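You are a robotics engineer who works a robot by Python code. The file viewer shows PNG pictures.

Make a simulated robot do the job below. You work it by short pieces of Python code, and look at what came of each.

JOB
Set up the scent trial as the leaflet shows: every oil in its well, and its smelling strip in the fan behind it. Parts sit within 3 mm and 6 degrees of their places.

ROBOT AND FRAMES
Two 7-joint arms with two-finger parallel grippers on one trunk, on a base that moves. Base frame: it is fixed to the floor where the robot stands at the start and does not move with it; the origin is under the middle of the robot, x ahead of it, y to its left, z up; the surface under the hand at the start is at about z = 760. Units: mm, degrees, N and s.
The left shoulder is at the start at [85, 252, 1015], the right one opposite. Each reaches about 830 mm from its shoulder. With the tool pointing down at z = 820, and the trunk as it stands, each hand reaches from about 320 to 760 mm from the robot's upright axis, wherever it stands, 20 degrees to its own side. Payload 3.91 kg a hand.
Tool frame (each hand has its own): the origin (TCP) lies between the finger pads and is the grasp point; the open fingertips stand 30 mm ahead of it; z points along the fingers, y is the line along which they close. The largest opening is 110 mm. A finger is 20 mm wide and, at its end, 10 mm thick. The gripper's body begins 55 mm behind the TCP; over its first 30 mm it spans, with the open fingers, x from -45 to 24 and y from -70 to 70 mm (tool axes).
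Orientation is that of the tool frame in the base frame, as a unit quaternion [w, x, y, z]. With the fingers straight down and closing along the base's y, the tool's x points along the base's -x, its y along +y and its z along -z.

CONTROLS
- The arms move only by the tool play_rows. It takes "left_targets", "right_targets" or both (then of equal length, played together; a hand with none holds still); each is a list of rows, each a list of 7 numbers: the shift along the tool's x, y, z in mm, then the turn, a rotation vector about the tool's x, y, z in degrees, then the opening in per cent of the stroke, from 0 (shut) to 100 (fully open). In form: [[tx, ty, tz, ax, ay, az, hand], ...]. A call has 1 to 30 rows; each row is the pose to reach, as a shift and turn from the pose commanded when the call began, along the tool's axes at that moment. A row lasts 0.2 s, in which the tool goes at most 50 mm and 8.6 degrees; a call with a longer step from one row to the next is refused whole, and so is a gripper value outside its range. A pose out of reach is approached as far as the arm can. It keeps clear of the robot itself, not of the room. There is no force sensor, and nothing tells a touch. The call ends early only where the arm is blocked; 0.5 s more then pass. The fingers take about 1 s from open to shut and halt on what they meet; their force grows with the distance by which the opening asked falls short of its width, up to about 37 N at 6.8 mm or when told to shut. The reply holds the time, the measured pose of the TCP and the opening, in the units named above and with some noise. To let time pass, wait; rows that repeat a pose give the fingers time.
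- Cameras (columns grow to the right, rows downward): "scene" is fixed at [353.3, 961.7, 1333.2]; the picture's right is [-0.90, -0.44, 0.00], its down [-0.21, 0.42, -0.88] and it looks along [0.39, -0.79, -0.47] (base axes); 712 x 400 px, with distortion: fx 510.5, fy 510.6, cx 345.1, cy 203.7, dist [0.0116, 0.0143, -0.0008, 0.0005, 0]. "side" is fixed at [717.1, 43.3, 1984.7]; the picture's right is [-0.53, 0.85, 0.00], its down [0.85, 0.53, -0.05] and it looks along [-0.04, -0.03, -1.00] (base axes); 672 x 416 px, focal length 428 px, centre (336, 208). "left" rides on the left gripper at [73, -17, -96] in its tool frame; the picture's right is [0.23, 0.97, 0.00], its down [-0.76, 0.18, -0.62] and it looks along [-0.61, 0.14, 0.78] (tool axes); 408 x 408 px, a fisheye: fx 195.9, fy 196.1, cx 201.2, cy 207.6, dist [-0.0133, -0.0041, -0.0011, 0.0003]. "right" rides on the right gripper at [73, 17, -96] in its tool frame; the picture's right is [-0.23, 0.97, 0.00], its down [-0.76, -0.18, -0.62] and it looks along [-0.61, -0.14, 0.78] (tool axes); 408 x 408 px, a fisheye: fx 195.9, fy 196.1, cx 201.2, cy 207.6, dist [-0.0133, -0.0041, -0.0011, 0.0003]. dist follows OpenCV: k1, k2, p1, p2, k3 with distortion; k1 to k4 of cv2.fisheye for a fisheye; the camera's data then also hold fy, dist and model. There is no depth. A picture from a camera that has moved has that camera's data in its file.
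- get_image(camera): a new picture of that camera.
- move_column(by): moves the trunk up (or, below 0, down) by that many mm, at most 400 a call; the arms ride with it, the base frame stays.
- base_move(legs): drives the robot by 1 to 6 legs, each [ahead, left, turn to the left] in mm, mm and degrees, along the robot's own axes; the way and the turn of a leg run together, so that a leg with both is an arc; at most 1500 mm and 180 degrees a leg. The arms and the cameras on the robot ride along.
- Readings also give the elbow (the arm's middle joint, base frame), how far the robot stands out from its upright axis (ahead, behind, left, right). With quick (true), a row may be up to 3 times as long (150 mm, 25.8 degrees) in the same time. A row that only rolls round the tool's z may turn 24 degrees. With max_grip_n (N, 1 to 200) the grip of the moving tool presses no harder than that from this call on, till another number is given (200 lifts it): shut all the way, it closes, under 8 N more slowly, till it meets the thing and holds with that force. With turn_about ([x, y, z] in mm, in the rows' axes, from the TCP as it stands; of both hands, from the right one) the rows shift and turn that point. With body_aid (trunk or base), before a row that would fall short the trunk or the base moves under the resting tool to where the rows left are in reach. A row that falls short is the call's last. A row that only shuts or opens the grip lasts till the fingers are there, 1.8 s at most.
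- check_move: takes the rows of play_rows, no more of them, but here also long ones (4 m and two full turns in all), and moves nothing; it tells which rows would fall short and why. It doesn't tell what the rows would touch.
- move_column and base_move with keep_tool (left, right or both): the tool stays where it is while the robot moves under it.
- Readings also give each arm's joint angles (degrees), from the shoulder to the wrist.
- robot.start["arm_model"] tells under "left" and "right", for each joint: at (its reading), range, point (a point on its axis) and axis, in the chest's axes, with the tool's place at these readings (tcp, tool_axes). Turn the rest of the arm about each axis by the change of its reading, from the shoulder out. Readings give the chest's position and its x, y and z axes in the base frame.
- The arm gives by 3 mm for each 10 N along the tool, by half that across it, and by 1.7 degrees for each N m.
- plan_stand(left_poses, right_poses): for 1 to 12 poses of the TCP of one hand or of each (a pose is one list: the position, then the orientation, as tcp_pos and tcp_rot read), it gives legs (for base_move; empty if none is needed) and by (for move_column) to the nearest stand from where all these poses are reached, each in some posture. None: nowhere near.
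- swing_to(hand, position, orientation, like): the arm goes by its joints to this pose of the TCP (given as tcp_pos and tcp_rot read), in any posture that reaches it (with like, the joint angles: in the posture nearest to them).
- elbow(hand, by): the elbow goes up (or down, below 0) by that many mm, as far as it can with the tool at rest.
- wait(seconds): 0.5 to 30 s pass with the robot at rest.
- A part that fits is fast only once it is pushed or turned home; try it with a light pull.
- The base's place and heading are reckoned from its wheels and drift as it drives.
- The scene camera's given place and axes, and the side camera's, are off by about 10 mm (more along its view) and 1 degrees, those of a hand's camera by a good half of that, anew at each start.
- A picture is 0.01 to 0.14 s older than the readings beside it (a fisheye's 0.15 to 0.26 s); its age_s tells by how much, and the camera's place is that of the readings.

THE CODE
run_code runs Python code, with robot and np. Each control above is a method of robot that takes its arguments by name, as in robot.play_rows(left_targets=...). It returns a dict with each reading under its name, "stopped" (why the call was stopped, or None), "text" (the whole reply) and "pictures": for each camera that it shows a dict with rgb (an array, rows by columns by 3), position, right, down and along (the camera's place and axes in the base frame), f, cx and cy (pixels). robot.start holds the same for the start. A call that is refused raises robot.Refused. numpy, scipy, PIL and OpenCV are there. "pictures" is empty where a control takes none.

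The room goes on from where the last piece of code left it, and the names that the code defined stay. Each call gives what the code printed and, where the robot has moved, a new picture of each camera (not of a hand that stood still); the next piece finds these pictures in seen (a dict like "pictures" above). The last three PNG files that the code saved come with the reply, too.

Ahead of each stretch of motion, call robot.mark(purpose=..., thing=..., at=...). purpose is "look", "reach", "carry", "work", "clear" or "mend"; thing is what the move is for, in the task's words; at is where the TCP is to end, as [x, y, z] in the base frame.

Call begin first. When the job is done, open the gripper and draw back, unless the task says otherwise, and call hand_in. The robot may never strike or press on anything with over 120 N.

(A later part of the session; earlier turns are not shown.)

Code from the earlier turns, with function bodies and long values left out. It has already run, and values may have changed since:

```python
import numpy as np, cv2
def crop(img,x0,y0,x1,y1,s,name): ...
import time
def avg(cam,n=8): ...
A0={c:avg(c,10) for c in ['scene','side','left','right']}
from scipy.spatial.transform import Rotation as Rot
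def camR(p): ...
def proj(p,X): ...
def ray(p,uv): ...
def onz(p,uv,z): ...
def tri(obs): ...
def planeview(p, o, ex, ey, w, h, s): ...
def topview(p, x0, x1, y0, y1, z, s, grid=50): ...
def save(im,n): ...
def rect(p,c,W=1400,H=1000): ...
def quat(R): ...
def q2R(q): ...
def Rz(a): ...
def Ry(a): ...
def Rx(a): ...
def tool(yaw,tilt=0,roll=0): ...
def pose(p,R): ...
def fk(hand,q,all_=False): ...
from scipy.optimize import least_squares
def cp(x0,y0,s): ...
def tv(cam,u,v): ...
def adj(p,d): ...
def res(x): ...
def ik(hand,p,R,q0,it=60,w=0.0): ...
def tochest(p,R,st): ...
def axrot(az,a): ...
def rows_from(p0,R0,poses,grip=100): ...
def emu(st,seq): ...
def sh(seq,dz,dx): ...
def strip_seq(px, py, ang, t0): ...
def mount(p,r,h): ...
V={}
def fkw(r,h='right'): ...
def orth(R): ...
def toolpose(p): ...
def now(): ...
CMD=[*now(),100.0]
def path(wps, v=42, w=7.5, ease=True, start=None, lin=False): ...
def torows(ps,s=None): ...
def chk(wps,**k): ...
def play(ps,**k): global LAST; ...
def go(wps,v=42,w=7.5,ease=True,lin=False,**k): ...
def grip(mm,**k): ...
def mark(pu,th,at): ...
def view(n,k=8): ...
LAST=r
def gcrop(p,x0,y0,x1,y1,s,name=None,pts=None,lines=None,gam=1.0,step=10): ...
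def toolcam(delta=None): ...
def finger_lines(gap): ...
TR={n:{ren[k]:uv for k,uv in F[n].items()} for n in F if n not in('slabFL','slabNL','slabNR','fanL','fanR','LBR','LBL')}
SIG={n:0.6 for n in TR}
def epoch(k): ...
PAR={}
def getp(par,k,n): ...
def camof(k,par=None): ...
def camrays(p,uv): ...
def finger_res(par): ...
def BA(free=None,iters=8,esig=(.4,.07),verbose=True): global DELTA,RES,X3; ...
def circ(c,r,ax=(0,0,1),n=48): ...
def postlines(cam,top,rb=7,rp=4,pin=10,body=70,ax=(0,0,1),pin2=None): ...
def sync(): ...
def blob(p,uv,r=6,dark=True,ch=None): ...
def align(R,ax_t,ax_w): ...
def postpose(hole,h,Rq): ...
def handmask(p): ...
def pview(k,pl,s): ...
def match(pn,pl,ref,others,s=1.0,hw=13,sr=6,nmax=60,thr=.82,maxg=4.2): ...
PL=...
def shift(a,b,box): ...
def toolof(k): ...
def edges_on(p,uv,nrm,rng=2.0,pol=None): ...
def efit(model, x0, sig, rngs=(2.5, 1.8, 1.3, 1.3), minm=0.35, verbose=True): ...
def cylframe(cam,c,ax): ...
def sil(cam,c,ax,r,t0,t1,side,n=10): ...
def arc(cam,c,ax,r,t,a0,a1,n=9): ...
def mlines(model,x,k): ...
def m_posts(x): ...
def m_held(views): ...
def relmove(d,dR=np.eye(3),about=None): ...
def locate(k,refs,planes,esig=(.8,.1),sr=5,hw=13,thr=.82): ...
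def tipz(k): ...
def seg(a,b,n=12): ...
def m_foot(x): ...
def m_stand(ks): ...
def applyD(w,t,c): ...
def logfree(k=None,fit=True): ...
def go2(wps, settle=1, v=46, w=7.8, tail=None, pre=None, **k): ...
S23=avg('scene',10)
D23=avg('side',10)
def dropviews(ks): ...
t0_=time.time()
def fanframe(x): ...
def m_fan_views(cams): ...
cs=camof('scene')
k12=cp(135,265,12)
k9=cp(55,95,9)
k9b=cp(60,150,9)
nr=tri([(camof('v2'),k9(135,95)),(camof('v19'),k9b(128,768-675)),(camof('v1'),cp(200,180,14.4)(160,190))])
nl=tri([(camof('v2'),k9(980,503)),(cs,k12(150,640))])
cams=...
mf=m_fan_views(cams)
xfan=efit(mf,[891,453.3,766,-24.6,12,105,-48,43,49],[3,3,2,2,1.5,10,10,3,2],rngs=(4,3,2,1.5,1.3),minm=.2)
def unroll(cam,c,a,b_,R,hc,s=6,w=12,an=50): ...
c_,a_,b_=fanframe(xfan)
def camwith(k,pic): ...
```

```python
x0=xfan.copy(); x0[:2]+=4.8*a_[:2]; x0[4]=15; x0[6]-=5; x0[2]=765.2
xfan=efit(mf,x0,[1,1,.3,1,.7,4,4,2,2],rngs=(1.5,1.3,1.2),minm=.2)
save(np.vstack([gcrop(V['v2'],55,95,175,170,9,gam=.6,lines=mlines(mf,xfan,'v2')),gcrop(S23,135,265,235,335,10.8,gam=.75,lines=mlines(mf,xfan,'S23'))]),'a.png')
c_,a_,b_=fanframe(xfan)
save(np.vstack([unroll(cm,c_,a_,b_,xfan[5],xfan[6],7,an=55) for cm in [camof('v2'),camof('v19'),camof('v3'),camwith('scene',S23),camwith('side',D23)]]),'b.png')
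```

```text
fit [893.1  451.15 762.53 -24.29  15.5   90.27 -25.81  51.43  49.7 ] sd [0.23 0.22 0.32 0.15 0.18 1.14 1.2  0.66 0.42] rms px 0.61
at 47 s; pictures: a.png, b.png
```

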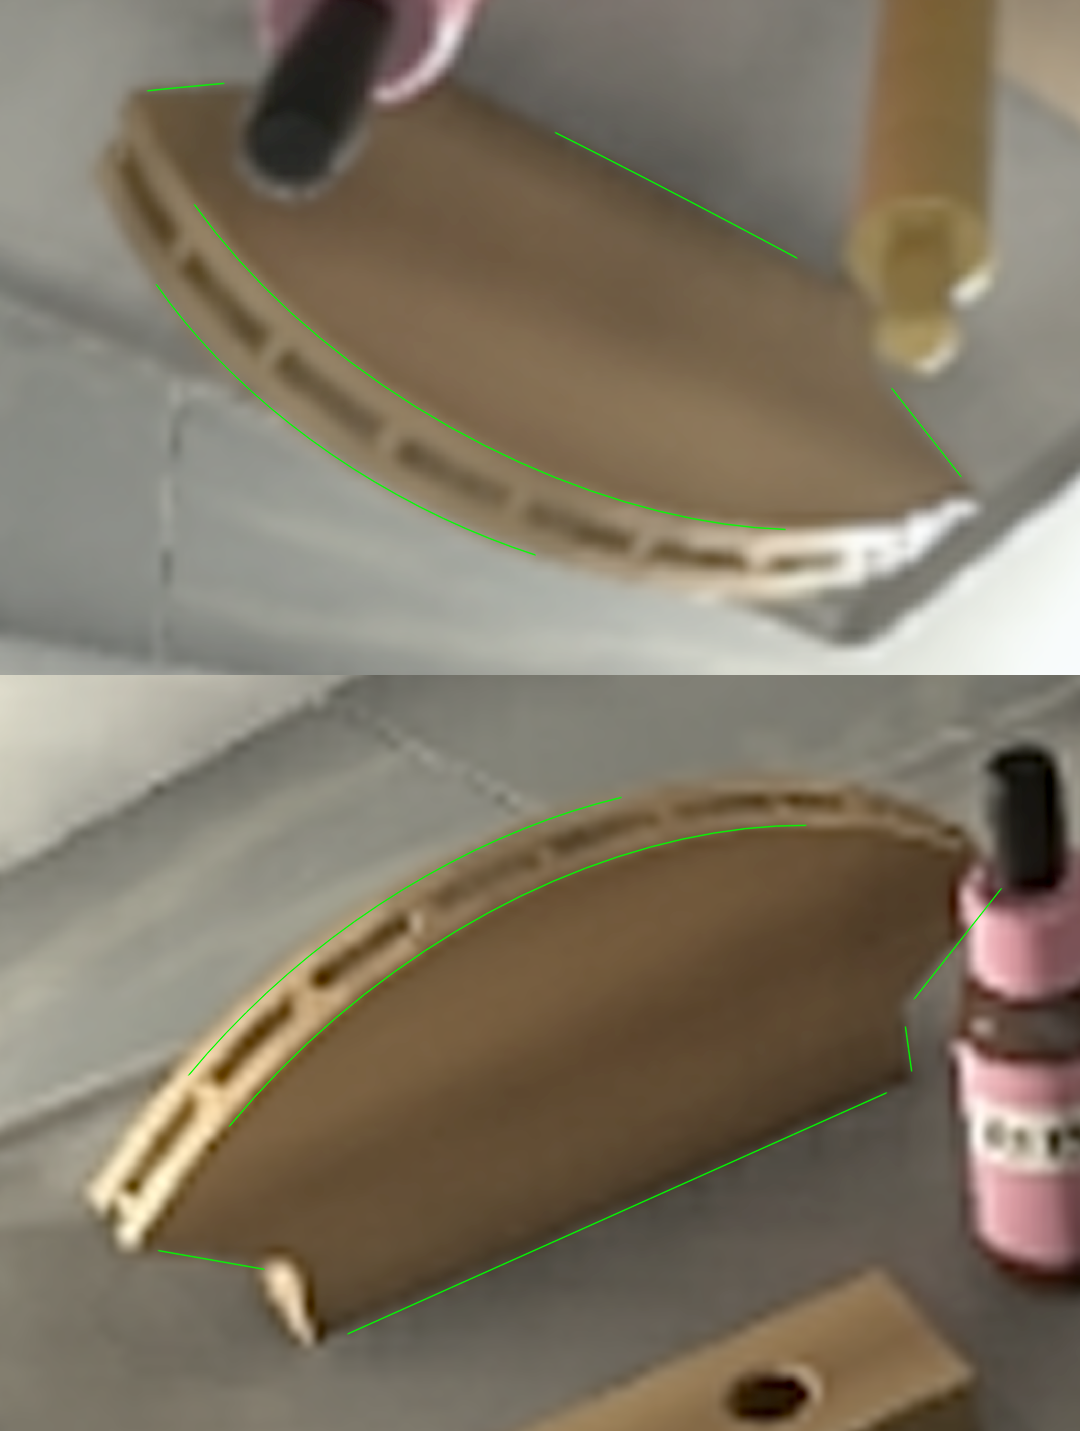

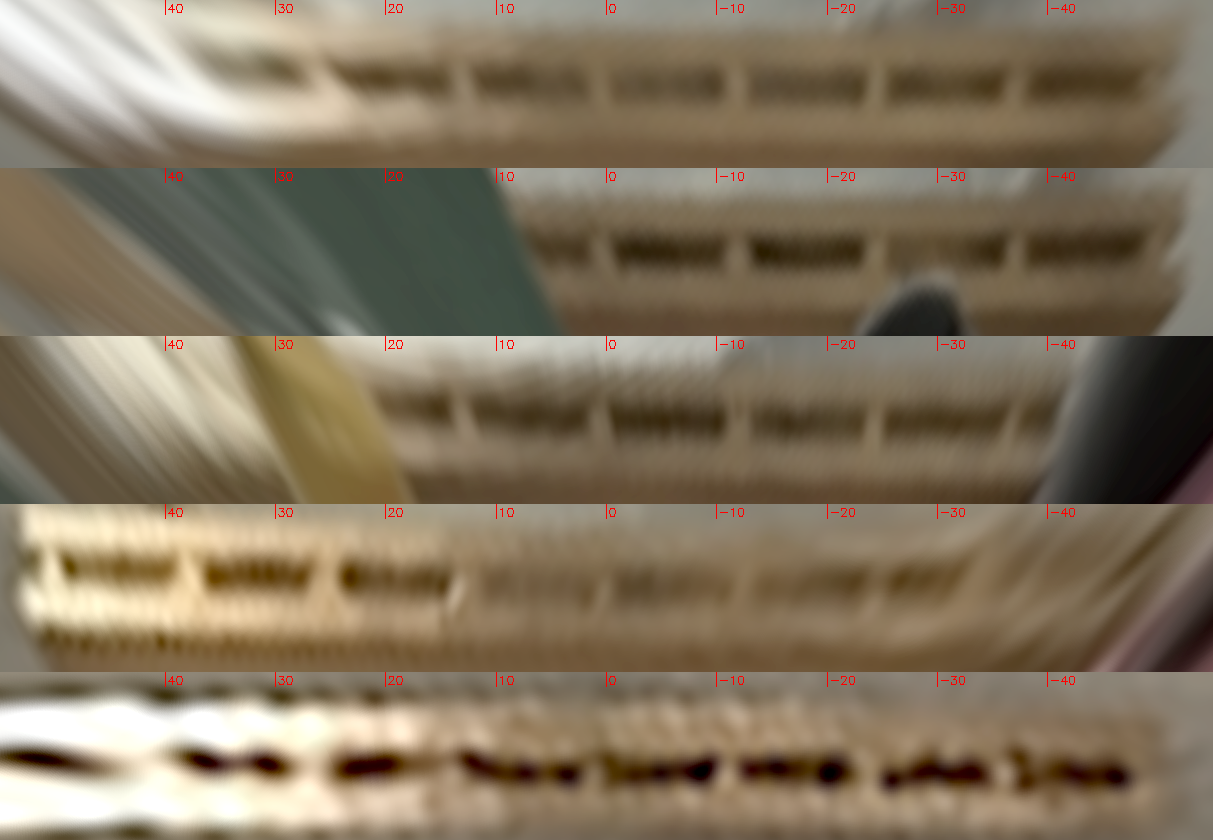

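```python
p=CMD[0].copy(); R=CMD[1]
mark('clear','second brass post',p+[-8,8,52])
play([(p,R,26/1.1),(p+[0,0,3],R,32/1.1)]+path([(p+[-8,8,52],R,36)],v=22,ease=False,start=[p+[0,0,3],R,32/1.1]))
time.sleep(.3); view('v24')
FC=np.array([893.6,452.2,810.]); Rf=tool(-114.3,-18); gp=FC-Rf[:,2]*17; hov=gp+[0,0,48]
mark('reach','fan',hov)
go2([([680,-210,935],tool(-55,10)),([760,0,945],tool(-75,0)),([840,250,935],tool(-100,-12)),(hov+[0,-5,14],Rf,40)],tail=(hov,Rf,40,10))
view('v25'); logfree()
gcrop(V['v24'],60,80,260,240,6,'a.png',gam=.7)
mf2=m_fan_views([('v25',camof('v25'),[('arc',-1,-51,51),('arc',1,-51,51),('end',1),('end',-1)])])
xx=xfan.copy(); xx[:2]=FC[:2]
gcrop(V['v25'],120,60,280,280,6,'b.png',gam=.7,lines=mlines(mf2,xx,'v25'))
```

```text
t 48.4 tcp [ 643.4 -343.6  910.2] err [0.84 0.   1.42] rot [-0.    0.05  0.15] gap 36.1 q [124.8, 129.4, -75.7, 113.6, -95.2, 93.1, -132.5] chest [264.9, 234.6, 1027.5]
t 53.3 tcp [892.5 448.7 876.7] err [1.09 1.24 2.55] rot [0.21 0.08 0.24] gap 39.3 q [124.0, 0.6, -73.3, 35.8, -101.1, 80.9, -9.6] chest [265.8, 234.5, 1025.9]
chain fix [ 0.09  0.01 -0.  ] [0.2 0.2 1.4] left [0.9 1.  1.1]
at 53 s; pictures: scene, right, side, a.png, b.png
```

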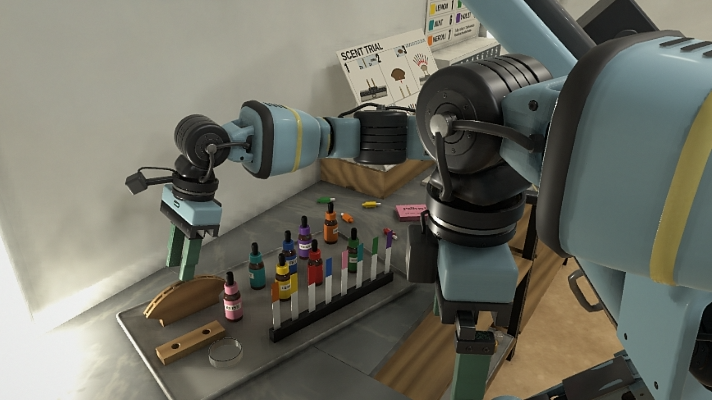

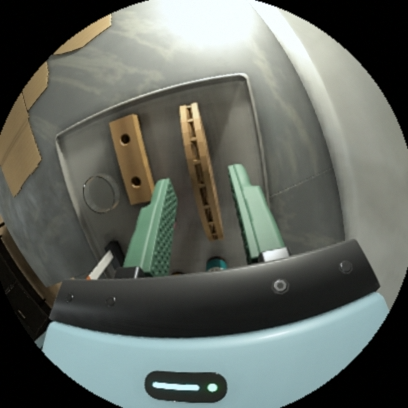

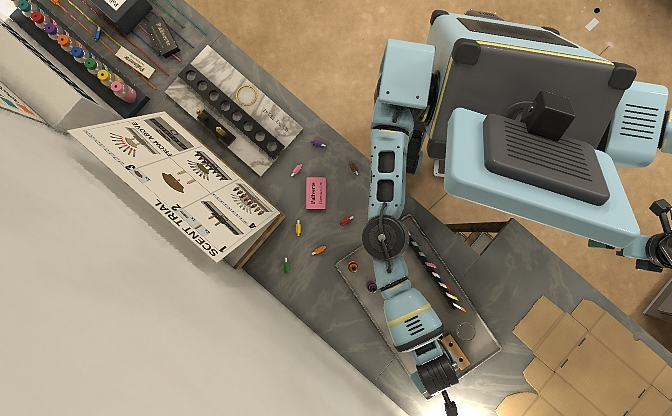

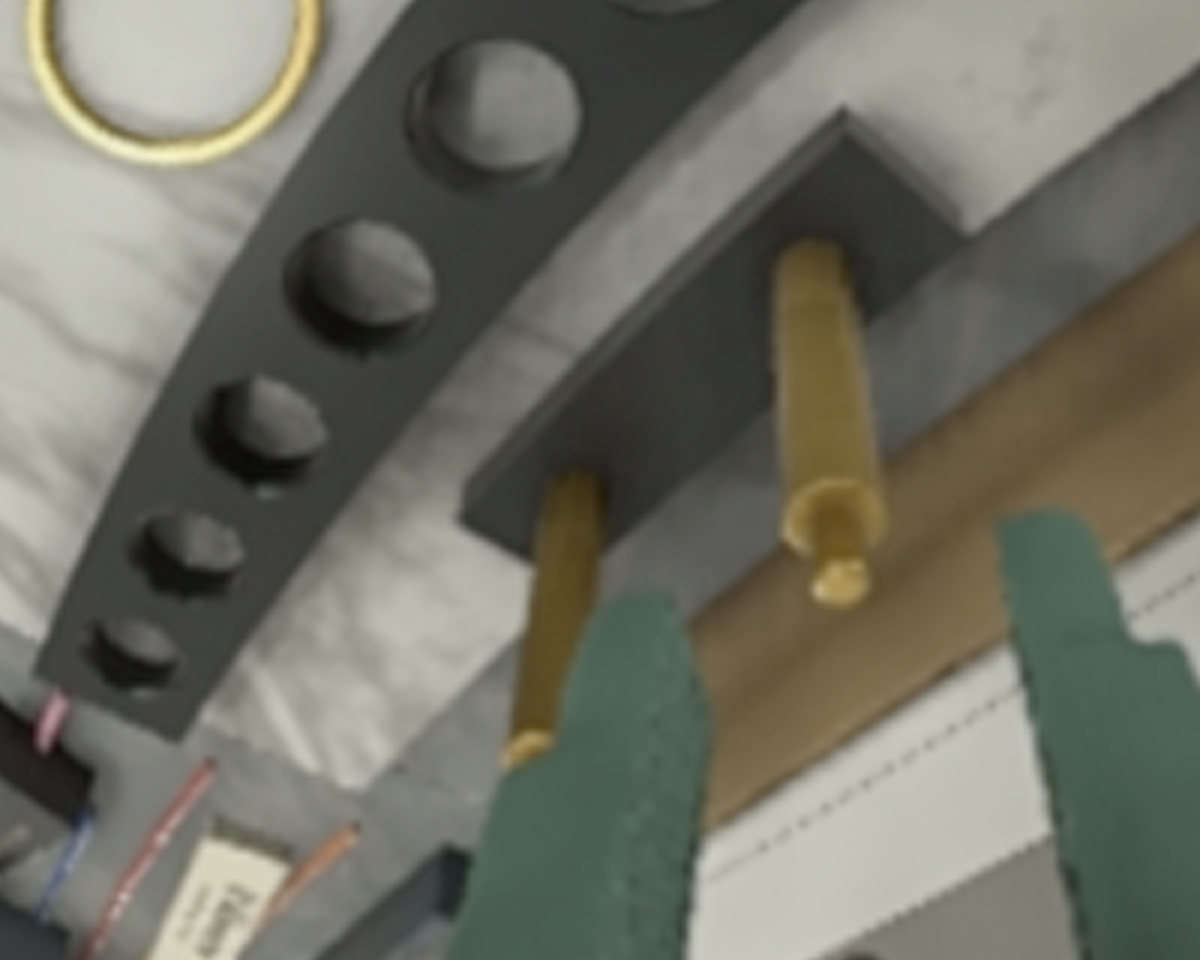

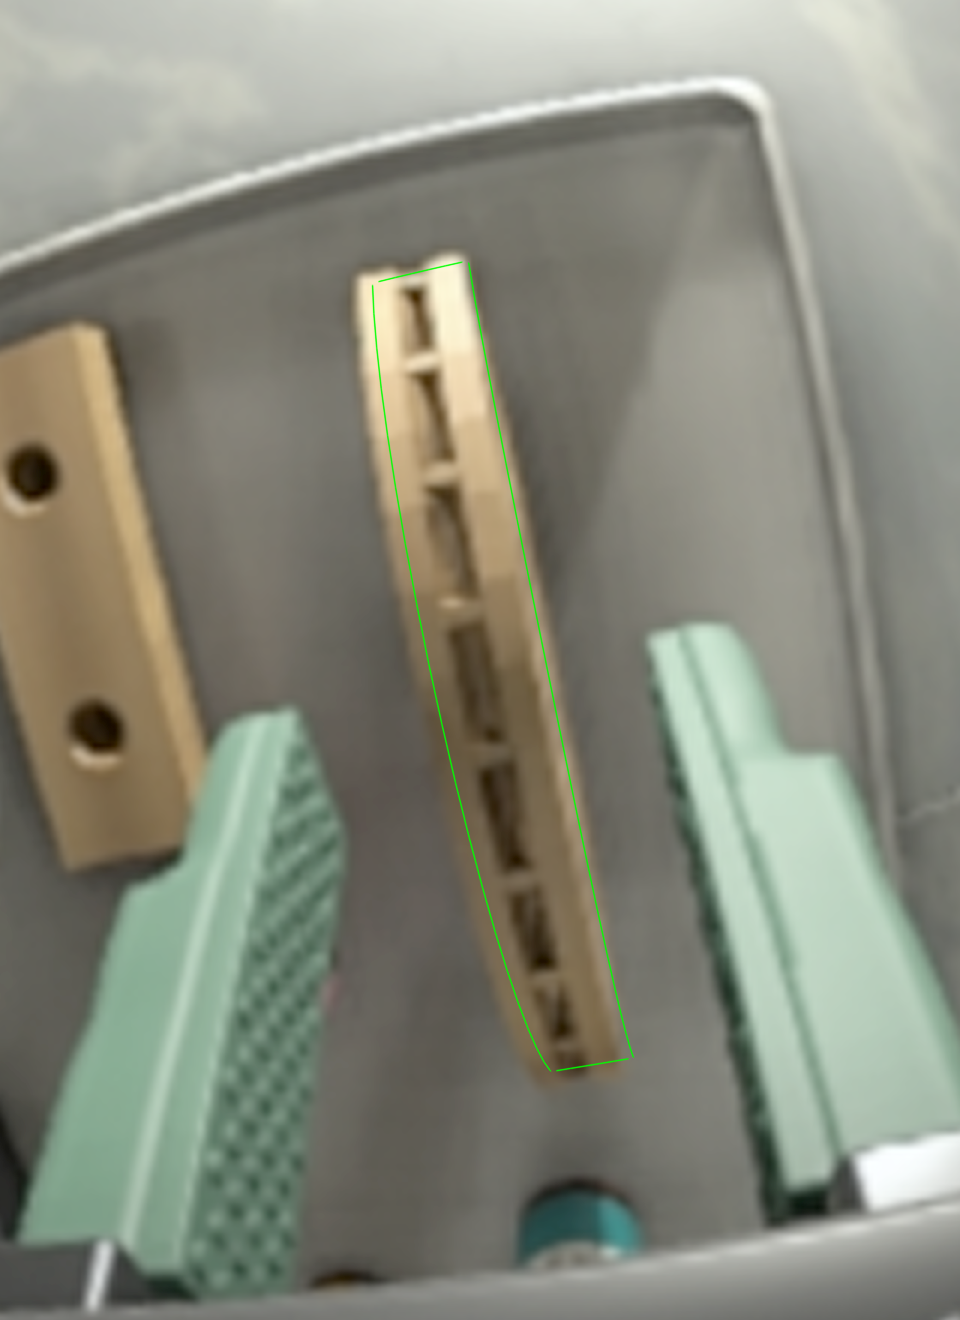

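```python
k6=cp(120,60,6)
TR['h2']['v25']=k6(160,845) ; del TR['h2']['v25']
TR['hA']={'v25':k6(30,480),'scene':cp(145,320,12)(368,315)}; TR['hB']={'v25':k6(95,735),'scene':k12(860,800),'side':cp(405,330,12)(550,176)}
TR['h1']['v25']=k6(66,871); SIG['hA']=SIG['hB']=.6
print(match('card',PL['card'],'v25',['v2','v3','v1','v19','side'],hw=22))
def rimpt(c,a,b_,R,hc,ang,t=0): 
    Z=np.cross(a,b_); an=np.radians(ang); return c+hc*Z+R*(np.sin(an)*b_+np.cos(an)*Z)+t*a
def dividers(cam,pic,c,a,b_,R,hc,ids,pitch=12.5,st=3,sa=3.):
    out={}; g=cv2.GaussianBlur(np.log(pic['f32'].mean(2)+8).astype(np.float32),(0,0),.4); Z=np.cross(a,b_)
    th=np.arange(-62,62.01,.1); tt=np.arange(-10,10.01,.2); T,TH=np.meshgrid(tt,np.radians(th),indexing='ij')
    X=c+hc*Z+R*(np.sin(TH)[...,None]*b_+np.cos(TH)[...,None]*Z)+T[...,None]*a; uv=proj(cam,X).astype(np.float32); U=cv2.remap(g,uv[...,0],uv[...,1],cv2.INTER_CUBIC)
    def pk(y,x,ok):
        j=np.where(ok,y,-9).argmax(); thr=y[j]-.35*(y[j]-np.percentile(y[ok],15)); l=r=j
        while l>0 and y[l-1]>thr and ok[l-1]: l-=1
        while r<len(y)-1 and y[r+1]>thr and ok[r+1]: r+=1
        w=y[l:r+1]-thr; return (w*x[l:r+1]).sum()/w.sum(),y[j]-np.percentile(y[ok],15)
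    for i in ids:
        an=(4-i)*pitch; sel=(np.abs(th-an)>2)&(np.abs(th-an)<9)&(np.abs(th)<48); pr=U[:,sel].mean(1)
        y=np.array([.5*(np.interp(t-4,tt,pr)+np.interp(t+4,tt,pr))-np.interp([t-.6,t,t+.6],tt,pr).mean() for t in tt]); t0,_=pk(y,tt,np.abs(tt)<st)
        pr=U[np.abs(tt-t0)<1.01].mean(0); y=pr-.5*(np.roll(pr,22)+np.roll(pr,-22)); a0,s=pk(y,th,np.abs(th-an)<sa)
        out[i]=(proj(cam,rimpt(c,a,b_,R,hc,a0,t0)),a0-an,t0,s)
    return out
c_,a_,b_=fanframe(xx)
for k,ids in [('v25',range(1,7)),('v2',range(3,8)),('v19',[4,5,6,7]),('v3',[3,4,5,6]),('scene',[1,2,3,4])]:
    D=dividers(camof(k),S23 if k=='scene' else V[k],c_,a_,b_,xx[5],xx[6],ids)
    print(k,{i:np.round(d[1:],2).tolist() for i,d in D.items()})
    for i,d in D.items(): TR.setdefault('fd%d'%i,{})[k]=tuple(d[0]); SIG['fd%d'%i]=.3
locate('v24',['v5','v21','v13'],['slab','tabR','leaf'])
BA(esig=(1.0,.12),verbose=1,iters=5)
for i in range(1,8): print(i,X3['fd%d'%i].round(1),{k:round(float(RES['fd%d'%i,k]),2) for k in TR['fd%d'%i]})
```

```text
{'v2': 1, 'v1': 2, 'v19': 1, 'side': 1}
v25 {1: [-0.48, -0.81, 1.66], 2: [-0.54, -0.79, 1.59], 3: [-0.41, -1.35, 0.89], 4: [-0.77, -2.12, 1.08], 5: [-0.85, -2.07, 1.64], 6: [-1.25, -1.93, 1.65]}
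v2 {3: [-0.31, 0.18, 0.89], 4: [-0.12, -0.0, 0.53], 5: [-0.07, -0.02, 0.87], 6: [-0.36, 0.17, 1.01], 7: [-0.64, 0.73, 1.0]}
v19 {4: [-0.36, 0.31, 1.16], 5: [-0.09, 0.22, 1.72], 6: [-0.17, 0.61, 1.29], 7: [-0.59, 1.46, 1.45]}
v3 {3: [-0.29, 0.76, 1.29], 4: [-0.07, 0.21, 1.18], 5: [-0.36, 0.27, 1.14], 6: [-0.23, 0.83, 1.0]}
scene {1: [-0.39, 1.25, 1.51], 2: [-0.18, 0.86, 1.79], 3: [-0.19, 0.49, 1.08], 4: [-0.6, 0.39, 0.49]}
slab {'v5': 31, 'v21': 28, 'v13': 17} tabR {'v5': 15, 'v21': 6, 'v13': 8} leaf {'v5': 9, 'v21': 3, 'v13': 1} 
v24 [-0.47 -0.46  0.36 -0.   -0.07 -0.08]
dr [-1.51 -1.94  8.05 -0.57 -0.56 -0.29] sd [0.41 0.22 1.   0.07 0.12 0.07]
dl [-2.23 -0.7   0.99 -0.25  0.2   0.21] sd [2.72 2.99 2.93 0.33 0.33 0.29]
scene [ 4.71 -5.9  -2.57 -0.7  -0.14 -0.51] sd [2.67 1.22 2.99 0.09 0.19 0.09]
side [-1.66  4.69  1.94  0.28 -0.13 -0.58] sd [4.39 3.4  1.24 0.15 0.22 0.06]
fing [ 0.9  -0.74 -0.8 ] sd [0.22 0.9  0.14]
ep0 [ 3.11  1.27 -0.06 -0.32] sd [1.42 1.25 0.47 0.16]
e_v24 [-0.46 -0.33  0.24 -0.03 -0.07 -0.06] 59 med px 0.08
e_v25 [ 0.56 -0.3  -0.34  0.03 -0.03 -0.03] 12 med px 0.07
finger res [-0.6 -0.4  0.8  1.9 -0.8 -0.6  0.7  0.6  1.5  0.5 -0.9  0.3 -0.9 -0.7
  0.9  0.4  0.1  0.1 -0.8 -1.1]
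1 [915.9 501.8 809.7] {'v25': 0.05, 'scene': 0.1}
2 [909.  486.4 819.3] {'v25': 0.03, 'scene': 0.03}
3 [900.9 469.6 825.6] {'v25': 0.3, 'v2': 0.15, 'v3': 0.32, 'scene': 0.07}
4 [892.1 452.  828. ] {'v25': 0.05, 'v2': 0.12, 'v19': 0.35, 'v3': 0.31, 'scene': 0.12}
5 [884.2 434.3 825.8] {'v25': 0.06, 'v2': 0.17, 'v19': 0.13, 'v3': 0.23}
6 [876.7 417.4 819.6] {'v25': 0.11, 'v2': 0.21, 'v19': 0.06, 'v3': 0.16}
7 [868.8 402.  810.4] {'v2': 0.01, 'v19': 0.0}
at 53 s; pictures: none, as the robot has not moved
```

```python
def ff(x): 
    R=Rot.from_euler('zyx',x[3:6],degrees=True).as_matrix(); return np.array(x[:3]),R[:,0],R[:,1]
def f(x): 
    c,a,b_=ff([*x[:4],0,0]); return np.concatenate([rimpt(c,a,b_,x[4],-x[4],(4-i)*x[5])-X3['fd%d'%i] for i in range(1,8)])
s=least_squares(f,[892,452,828,-25,94,12]); print(s.x.round(2),np.abs(s.fun).max()); FAN0=s.x.copy(); FR=94.
def rel(k,p,R):
    # commanded pose that takes the true pose at view k to (p,R)
    pt,Rt=toolof(k); return CMD[0]+np.array(p)-pt,R@Rt.T@CMD[1]
Rf=tool(FAN0[3]-90,-18); gp=FAN0[:3]+[0,0,-18]-Rf[:,2]*17
t,Rt=rel('v25',gp,Rf); print(t,gp)
mark('reach','fan',gp)
play(path([(t+[0,0,25],Rt,34),(t,Rt,28)],v=18)+[(t,Rt,0)])
view('v26'); print(LAST['right_finger_gap'])
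pg,Rg=toolof('v26'); cF,aF,bF=ff([*FAN0[:4],0,0])
D=dividers(camof('v26'),V['v26'],cF,aF,bF,FR,-FR,[0,1,2,3,4,5,6],pitch=12); print({i:np.round(d[1:],2).tolist() for i,d in D.items()})
gcrop(V['v26'],130,60,280,280,6,'a.png',gam=.7,pts=[d[0] for d in D.values()])
```

```text
[892.52 451.94 827.74 -25.2   94.19  11.95] 0.4706198055761206
[888.8233701  446.38055288 825.15054405] [890.2815009  447.1875184  825.90747592]
t 54.9 tcp [887.9 448.1 825.3] err [-0.96  1.71  0.16] rot [ 0.09 -0.16  0.11] gap 15.2 q [119.1, 2.7, -75.3, 41.0, -103.3, 77.0, -5.5] chest [265.8, 234.6, 1025.9]
15.2
{0: [0.61, -1.87, 2.32], 1: [0.49, -1.78, 2.21], 2: [0.52, -1.68, 2.19], 3: [0.97, -1.75, 1.56], 4: [1.34, 2.32, 0.27], 5: [-2.68, 1.26, 0.17], 6: [0.77, -1.71, 1.04]}
at 55 s; pictures: scene, right, side, a.png
```

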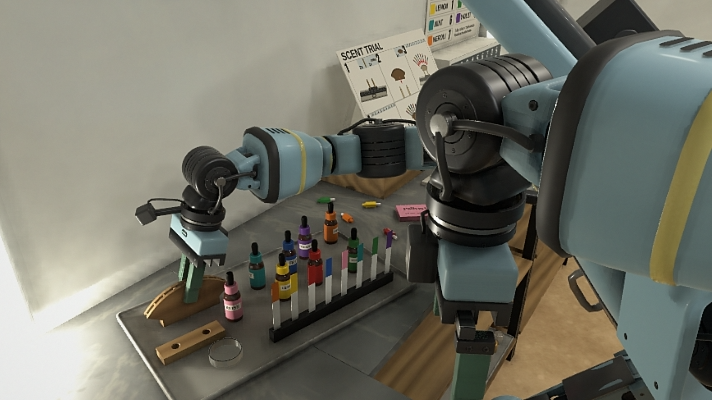

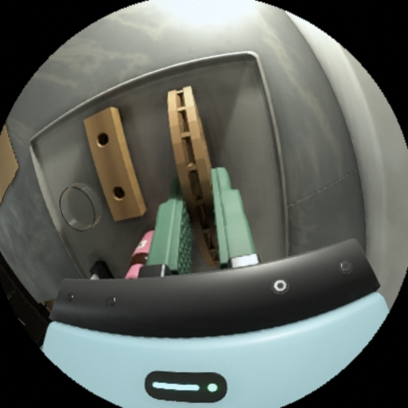

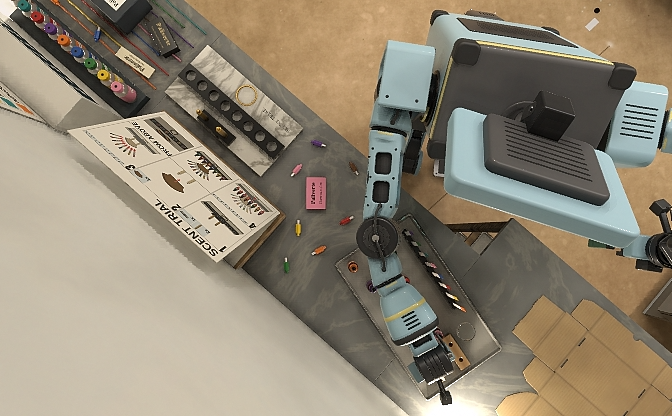

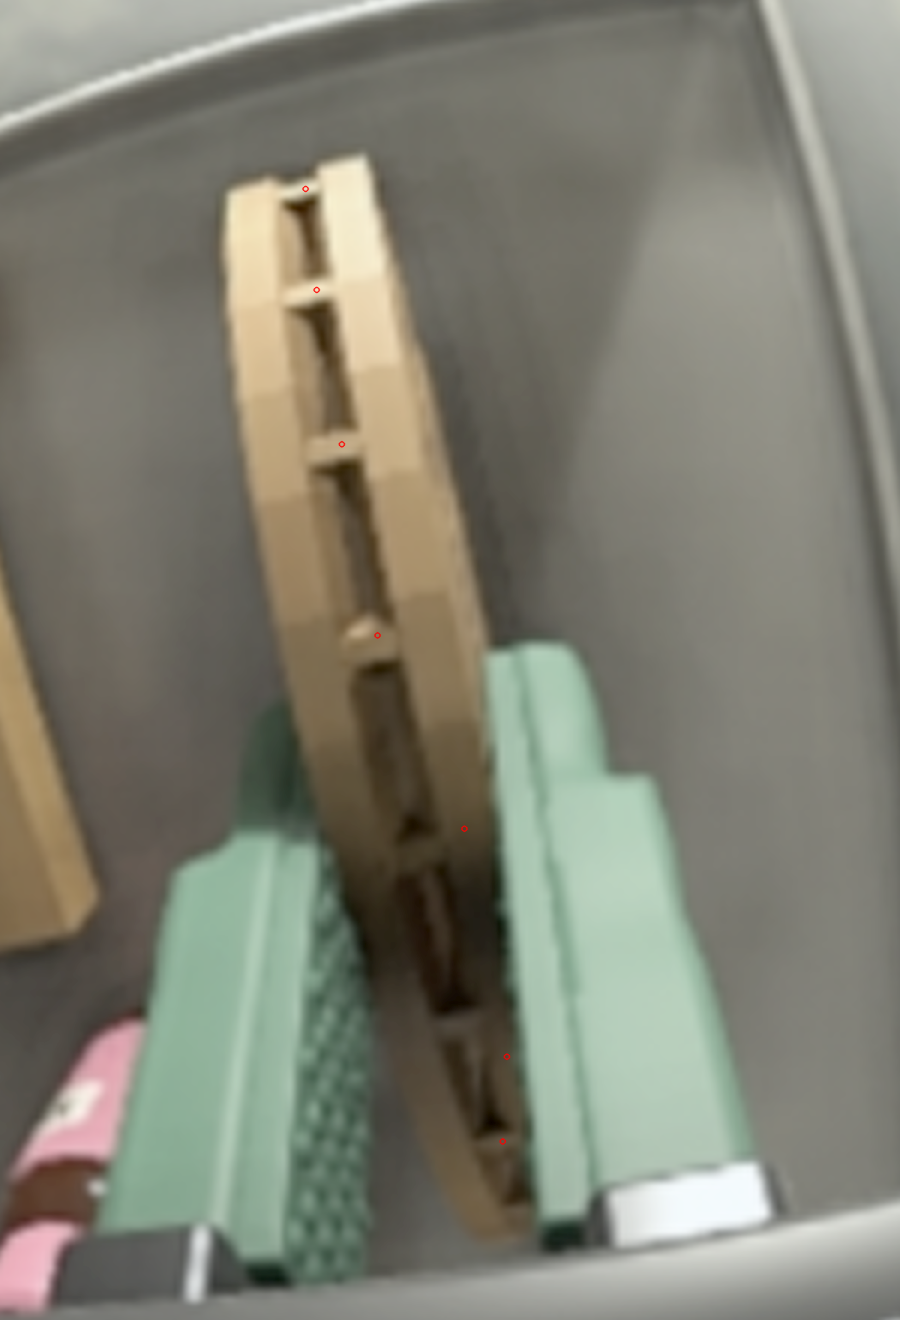

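```python
k6=cp(130,60,6)
DV={i:k6(*q) for i,q in enumerate([(300,190),(310,294),(336,450),(371,645),(418,857),(457,1025),(490,1142),(515,1208)])}
for n,k,q in [('hA','v26',(103,139)),('hB','v26',(118.5,192))]: TR[n][k]=blob(V[k],q,8)
for n,k,q in [('hA','v25',(125,139)),('hB','v25',(135.6,182))]: TR[n][k]=blob(V[k],q,6)
PL['tray']=(np.array([1040,700,764.]),[0,-1,0],[-1,0,0],600,480)
print(match('tray',PL['tray'],'v26',['v25'],hw=13,nmax=60))
BA(free=['e_v26'],iters=4,esig=(1,.12),verbose=0); print(PAR['e_v26'].round(2),RES['hA','v26'],RES['hB','v26'])
pg,Rg=toolof('v26'); tc=toolcam()
c0=Rg.T@(cF-pg); a0=Rg.T@aF; b0=Rg.T@bF; print(c0,a0,b0)
F0=np.array([a0,b0,np.cross(a0,b0)]).T
def fh(x): 
    R=F0@Rot.from_rotvec(np.radians(x[3:6])).as_matrix(); return c0+F0@x[:3],R[:,0],R[:,1]
def m_fh(k):
    def m(x):
        c,a,b_=fh(x); out=[]; A=lambda t,a0_,a1_,n=25:np.array([rimpt(c,a,b_,FR,-FR,q,t) for q in np.linspace(a0_,a1_,n)])
        out.append((k,tc,A(-x[6]/2,4,48))); out.append((k,tc,A(-x[6]/2,-40,-15,10))); out.append((k,tc,A(x[6]/2,30,49,10)))
        for i in range(3):
            out.append((k,tc,A(x[7]/2,15+12*i,21+12*i,5)))
        return out
    return m
x=efit(m_fh('v26'),[-c0[1],0,0,0,0,0,16,5],[.7,.01,.01,.01,.3,.5,.3,.7],minm=.2,rngs=(2,1.5,1.2))
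def f(y):
    c,a,b_=fh(np.r_[x[0],y[0],y[1],y[2],x[4:6]])
    return np.r_[np.concatenate([(proj(tc,rimpt(c,a,b_,FR-.3,-FR,(4-i)*12.))-DV[i])/.5 for i in DV]),y/[1,.7,.2]]
s=least_squares(f,[0,0,0]); print(s.x.round(2),s.fun.round(1)); x[1:4]=s.x; XFH=x.copy()
cH,aH,bH=fh(x); print(cH,aH,bH)
gcrop(V['v26'],130,60,280,280,6,'a.png',gam=.7,lines=mlines(m_fh('v26'),x,'v26'),pts=[proj(tc,rimpt(cH,aH,bH,FR,-FR,(4-i)*12.)) for i in range(9)])
```

```text
{'v25': 9}
[-0.1  -0.56  0.08 -0.03  0.01 -0.1 ] 0.14208565781382232 0.24321378077877404
[ 6.47928268  2.4791238  -0.33671627] [0.00211671 0.99998704 0.00463109] [ 0.95106787 -0.00344401  0.30896285]
fit [-2.28  0.    0.    0.    0.2   0.09 16.73  4.86] sd [0.1  0.01 0.01 0.01 0.26 0.13 0.11 0.17] rms px 0.2
[ 0.02  0.26 -0.04] [-0.8  0.4 -0.6 -0.3 -1.  -0.4  0.3  0.9  0.1 -1.2  1.8 -0.1  2.7 -0.
  2.8 -0.2  0.   0.4 -0.2]
[ 6.57815198  0.19707854 -0.58901557] [0.00247847 0.99996143 0.00842646] [ 0.95084512 -0.00496589  0.30962701]
at 55 s; pictures: a.png
```

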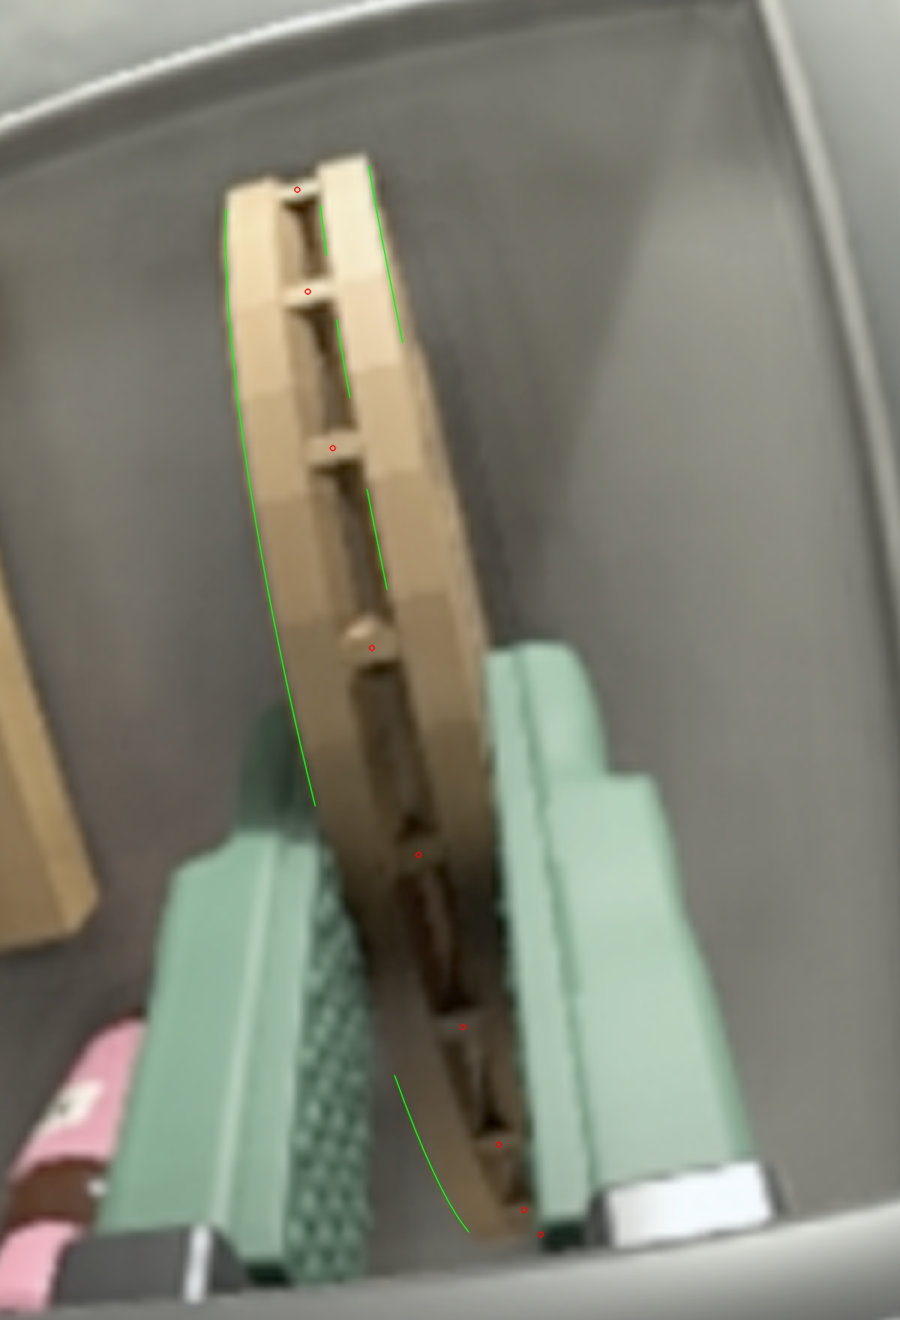

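```python
aH=np.array([0.001,1,0.002]); aH/=np.linalg.norm(aH); bH=bH-aH*(bH@aH); bH/=np.linalg.norm(bH); FH=np.array([aH,bH,np.cross(aH,bH)]).T; cH[1]=.15
FO=(X3['holeR']+X3['holeL'])/2; eb=X3['holeL']-X3['holeR']; print(FO,np.linalg.norm(eb)); eb[2]=0; eb/=np.linalg.norm(eb); ea=np.cross(eb,[0,0,1]); YAW=np.degrees(np.arctan2(ea[1],ea[0])); print(YAW)
Rq=Rz(YAW)@FH.T
FTOP=np.array([FO[0],FO[1],785.8+70+63])
t=FTOP+[0,0,26]-ea*12-Rq@cH; print(t)
p=CMD[0].copy(); R=CMD[1]
mark('carry','fan',t)
go2([(p+[-8,-25,105],R),([840,250,950],Rz(4)@R),([760,30,955],Rz(8)@R),([680,-190,960],Rz(13)@R),(t+[0,25,12],Rq)],pre=path([(p+[0,0,14],R)],v=14,ease=False),tail=(t,Rq,None,14),settle=2)
view('v27'); logfree()
def fanmask(k):
    m=handmask(V[k]); P=np.array([rimpt(cH,aH,bH,r,-FR,q,t_) for q in np.linspace(-53,53,15) for t_ in(-10,10) for r in(FR+2,FR-35)]+[cH+aH*t_+bH*s-FH[:,2]*64 for t_ in(-10,10) for s in(-52,52)])
    cv2.fillConvexPoly(m,cv2.convexHull(proj(toolcam(),P).astype(np.int32)),0)
fanmask('v27')
locate('v27',['v5','v21','v24','v13','v0','side'],['slab','tabR','leaf','tabM'],sr=6)
cv_=camof('v27')
L=sum([postlines(cv_,[*X3[h][:2],868],rp=3.5,pin=12.4) for h in['holeL','holeR']],[])
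gcrop(V['v27'],130,60,280,280,6,'a.png',gam=.7,lines=L,pts=[proj(toolcam(),rimpt(cH,aH,bH,FR,-FR,(4-i)*12.)) for i in range(9)])
```

```text
[ 645.7807791  -389.0666914   786.14190479] 70.81963263489496
-9.999186451718238
[ 632.75566761 -392.9361087   942.20284831]
t 60.6 tcp [ 634.1 -392.9  942.4] err [1.34 0.04 0.22] rot [ 0.05  0.04 -0.19] gap 15.2 q [104.6, 124.5, -68.6, 79.2, -61.5, 99.1, -97.5] chest [265.2, 234.5, 1027.1]
chain fix [ 0.01  0.02 -0.  ] [0.2 0.  0.1] left [1.1 0.  0.2]
slab {'v5': 4, 'v21': 2, 'v24': 4, 'v0': 16, 'side': 10} tabR 0 leaf {'v5': 4, 'v21': 1, 'v24': 5, 'v13': 5, 'side': 9} tabM {'v0': 4, 'side': 1} 
v27 [-0.97 -0.9  -0.78  0.01 -0.03 -0.12]
at 61 s; pictures: scene, right, side, a.png
```

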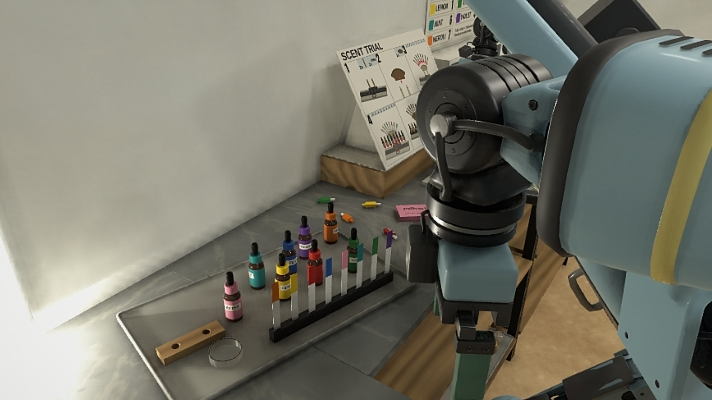

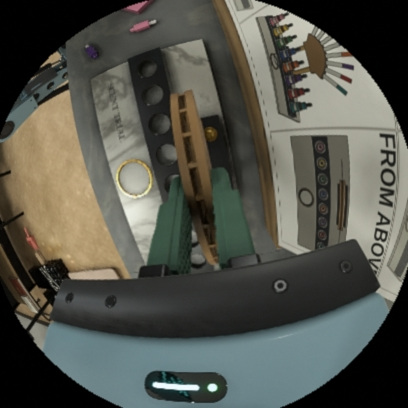

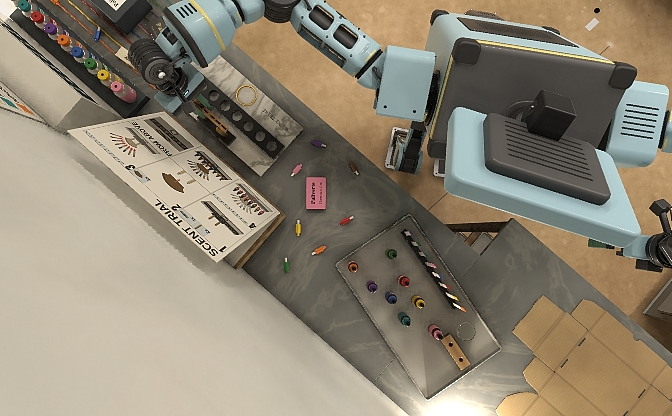

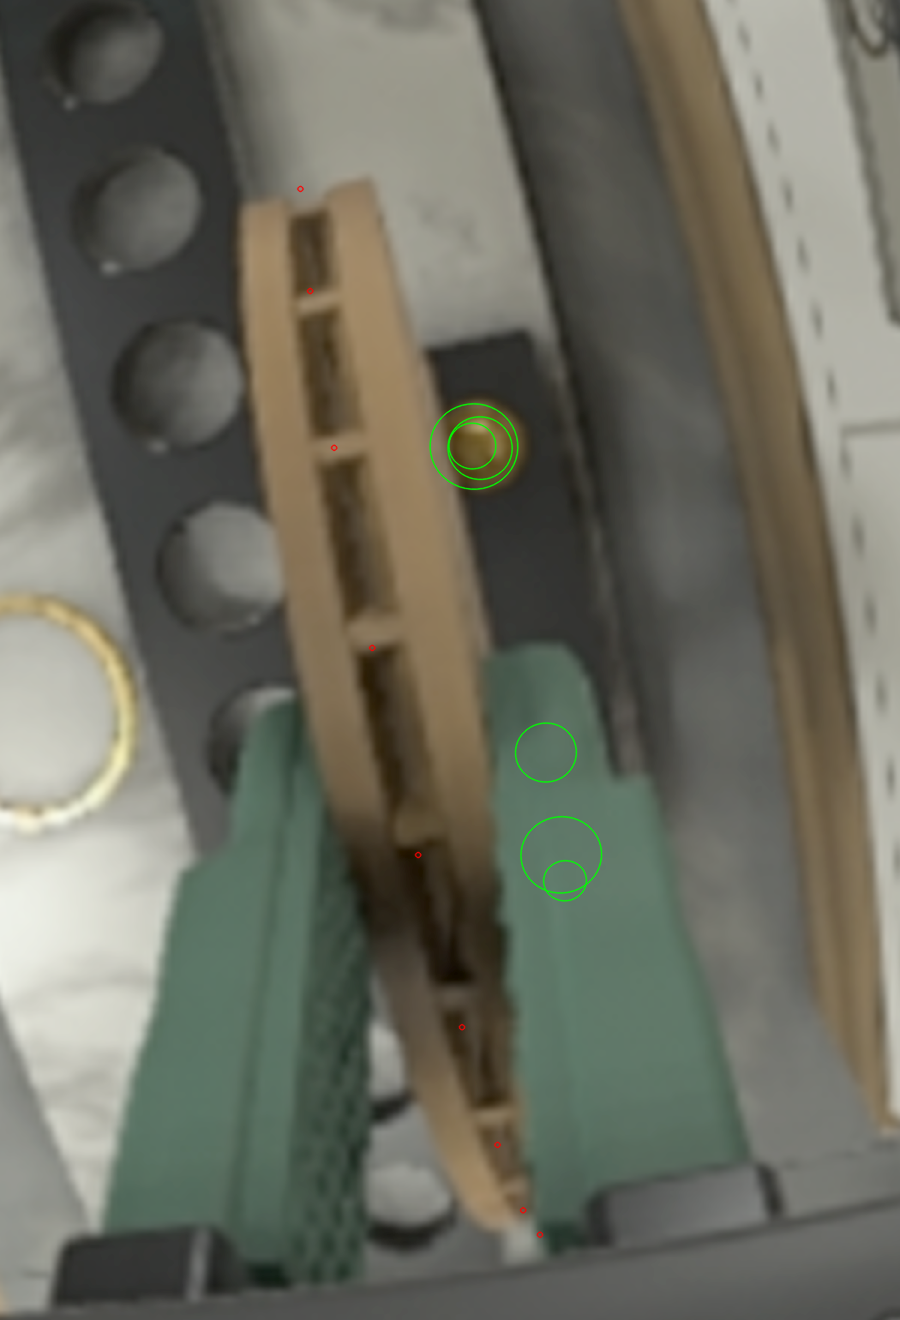

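```python
def fit_inhand(DV,sig=(3,6,3)):
    def fr(y):
        R=FH@Rot.from_rotvec(np.radians([y[2],y[4],y[5]])).as_matrix(); return cH+FH@[y[3],y[0],y[1]],R[:,0],R[:,1]
    def f(y):
        c,a,b_=fr(y); return np.r_[np.concatenate([(proj(tc,rimpt(c,a,b_,FR-.3,-FR,(4-i)*12.))-DV[i])/.4 for i in DV]),y/[*sig,.3,1,1]]
    s=least_squares(f,np.zeros(6)); print(s.x.round(2),np.sqrt(np.diag(np.linalg.inv(s.jac.T@s.jac))).round(2),s.fun.round(1)); return fr(s.x)
DV2={i:k6(*q) for i,q in enumerate([(310,208),(318,303),(340,447),(375,634),(419,828),(455,995),(493,1115),(517,1190)])}
_=fit_inhand(DV); c2,a2,b2=fit_inhand(DV2)
D27=avg('side',6); S27=avg('scene',6)
save(np.hstack([gcrop(V['v26'],160,80,235,275,6,gam=.6),gcrop(V['v27'],160,80,235,275,6,gam=.6,pts=[proj(tc,rimpt(c2,a2,b2,FR,-FR,(4-i)*12.)) for i in range(9)])]),'a.png')
dd=np.abs(D27['f32']-A0['side']['f32']).mean(2); ds=np.abs(S27['f32']-A0['scene']['f32']).mean(2)
save(np.vstack([cv2.resize(np.clip(dd*4,0,255).astype(np.uint8),(1344,832)),cv2.resize(np.clip(ds*4,0,255).astype(np.uint8),(1344,755))]),'b.png')
```

```text
[-0.08 -0.12  0.14 -0.19  0.87 -0.52] [0.14 0.3  0.28 0.12 0.49 0.14] [ 0.1  0.2  0.4 -0.5 -0.5 -0.4  0.4  1.4 -0.8 -1.2  0.4  0.2  0.5  0.2
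  0.  -0.1 -0.  -0.   0.  -0.6  0.9 -0.5]
[ 0.52 -6.2  -1.7  -0.35  0.38 -0.16] [0.15 0.33 0.3  0.12 0.51 0.15] [-0.2  0.2  0.3 -0.1  0.3 -0.1  0.1 -0.8 -0.7  0.   1.4  0.7 -0.3  0.8
  0.1 -1.   0.2 -1.  -0.6 -1.2  0.4 -0.2]
at 61 s; pictures: a.png, b.png
```

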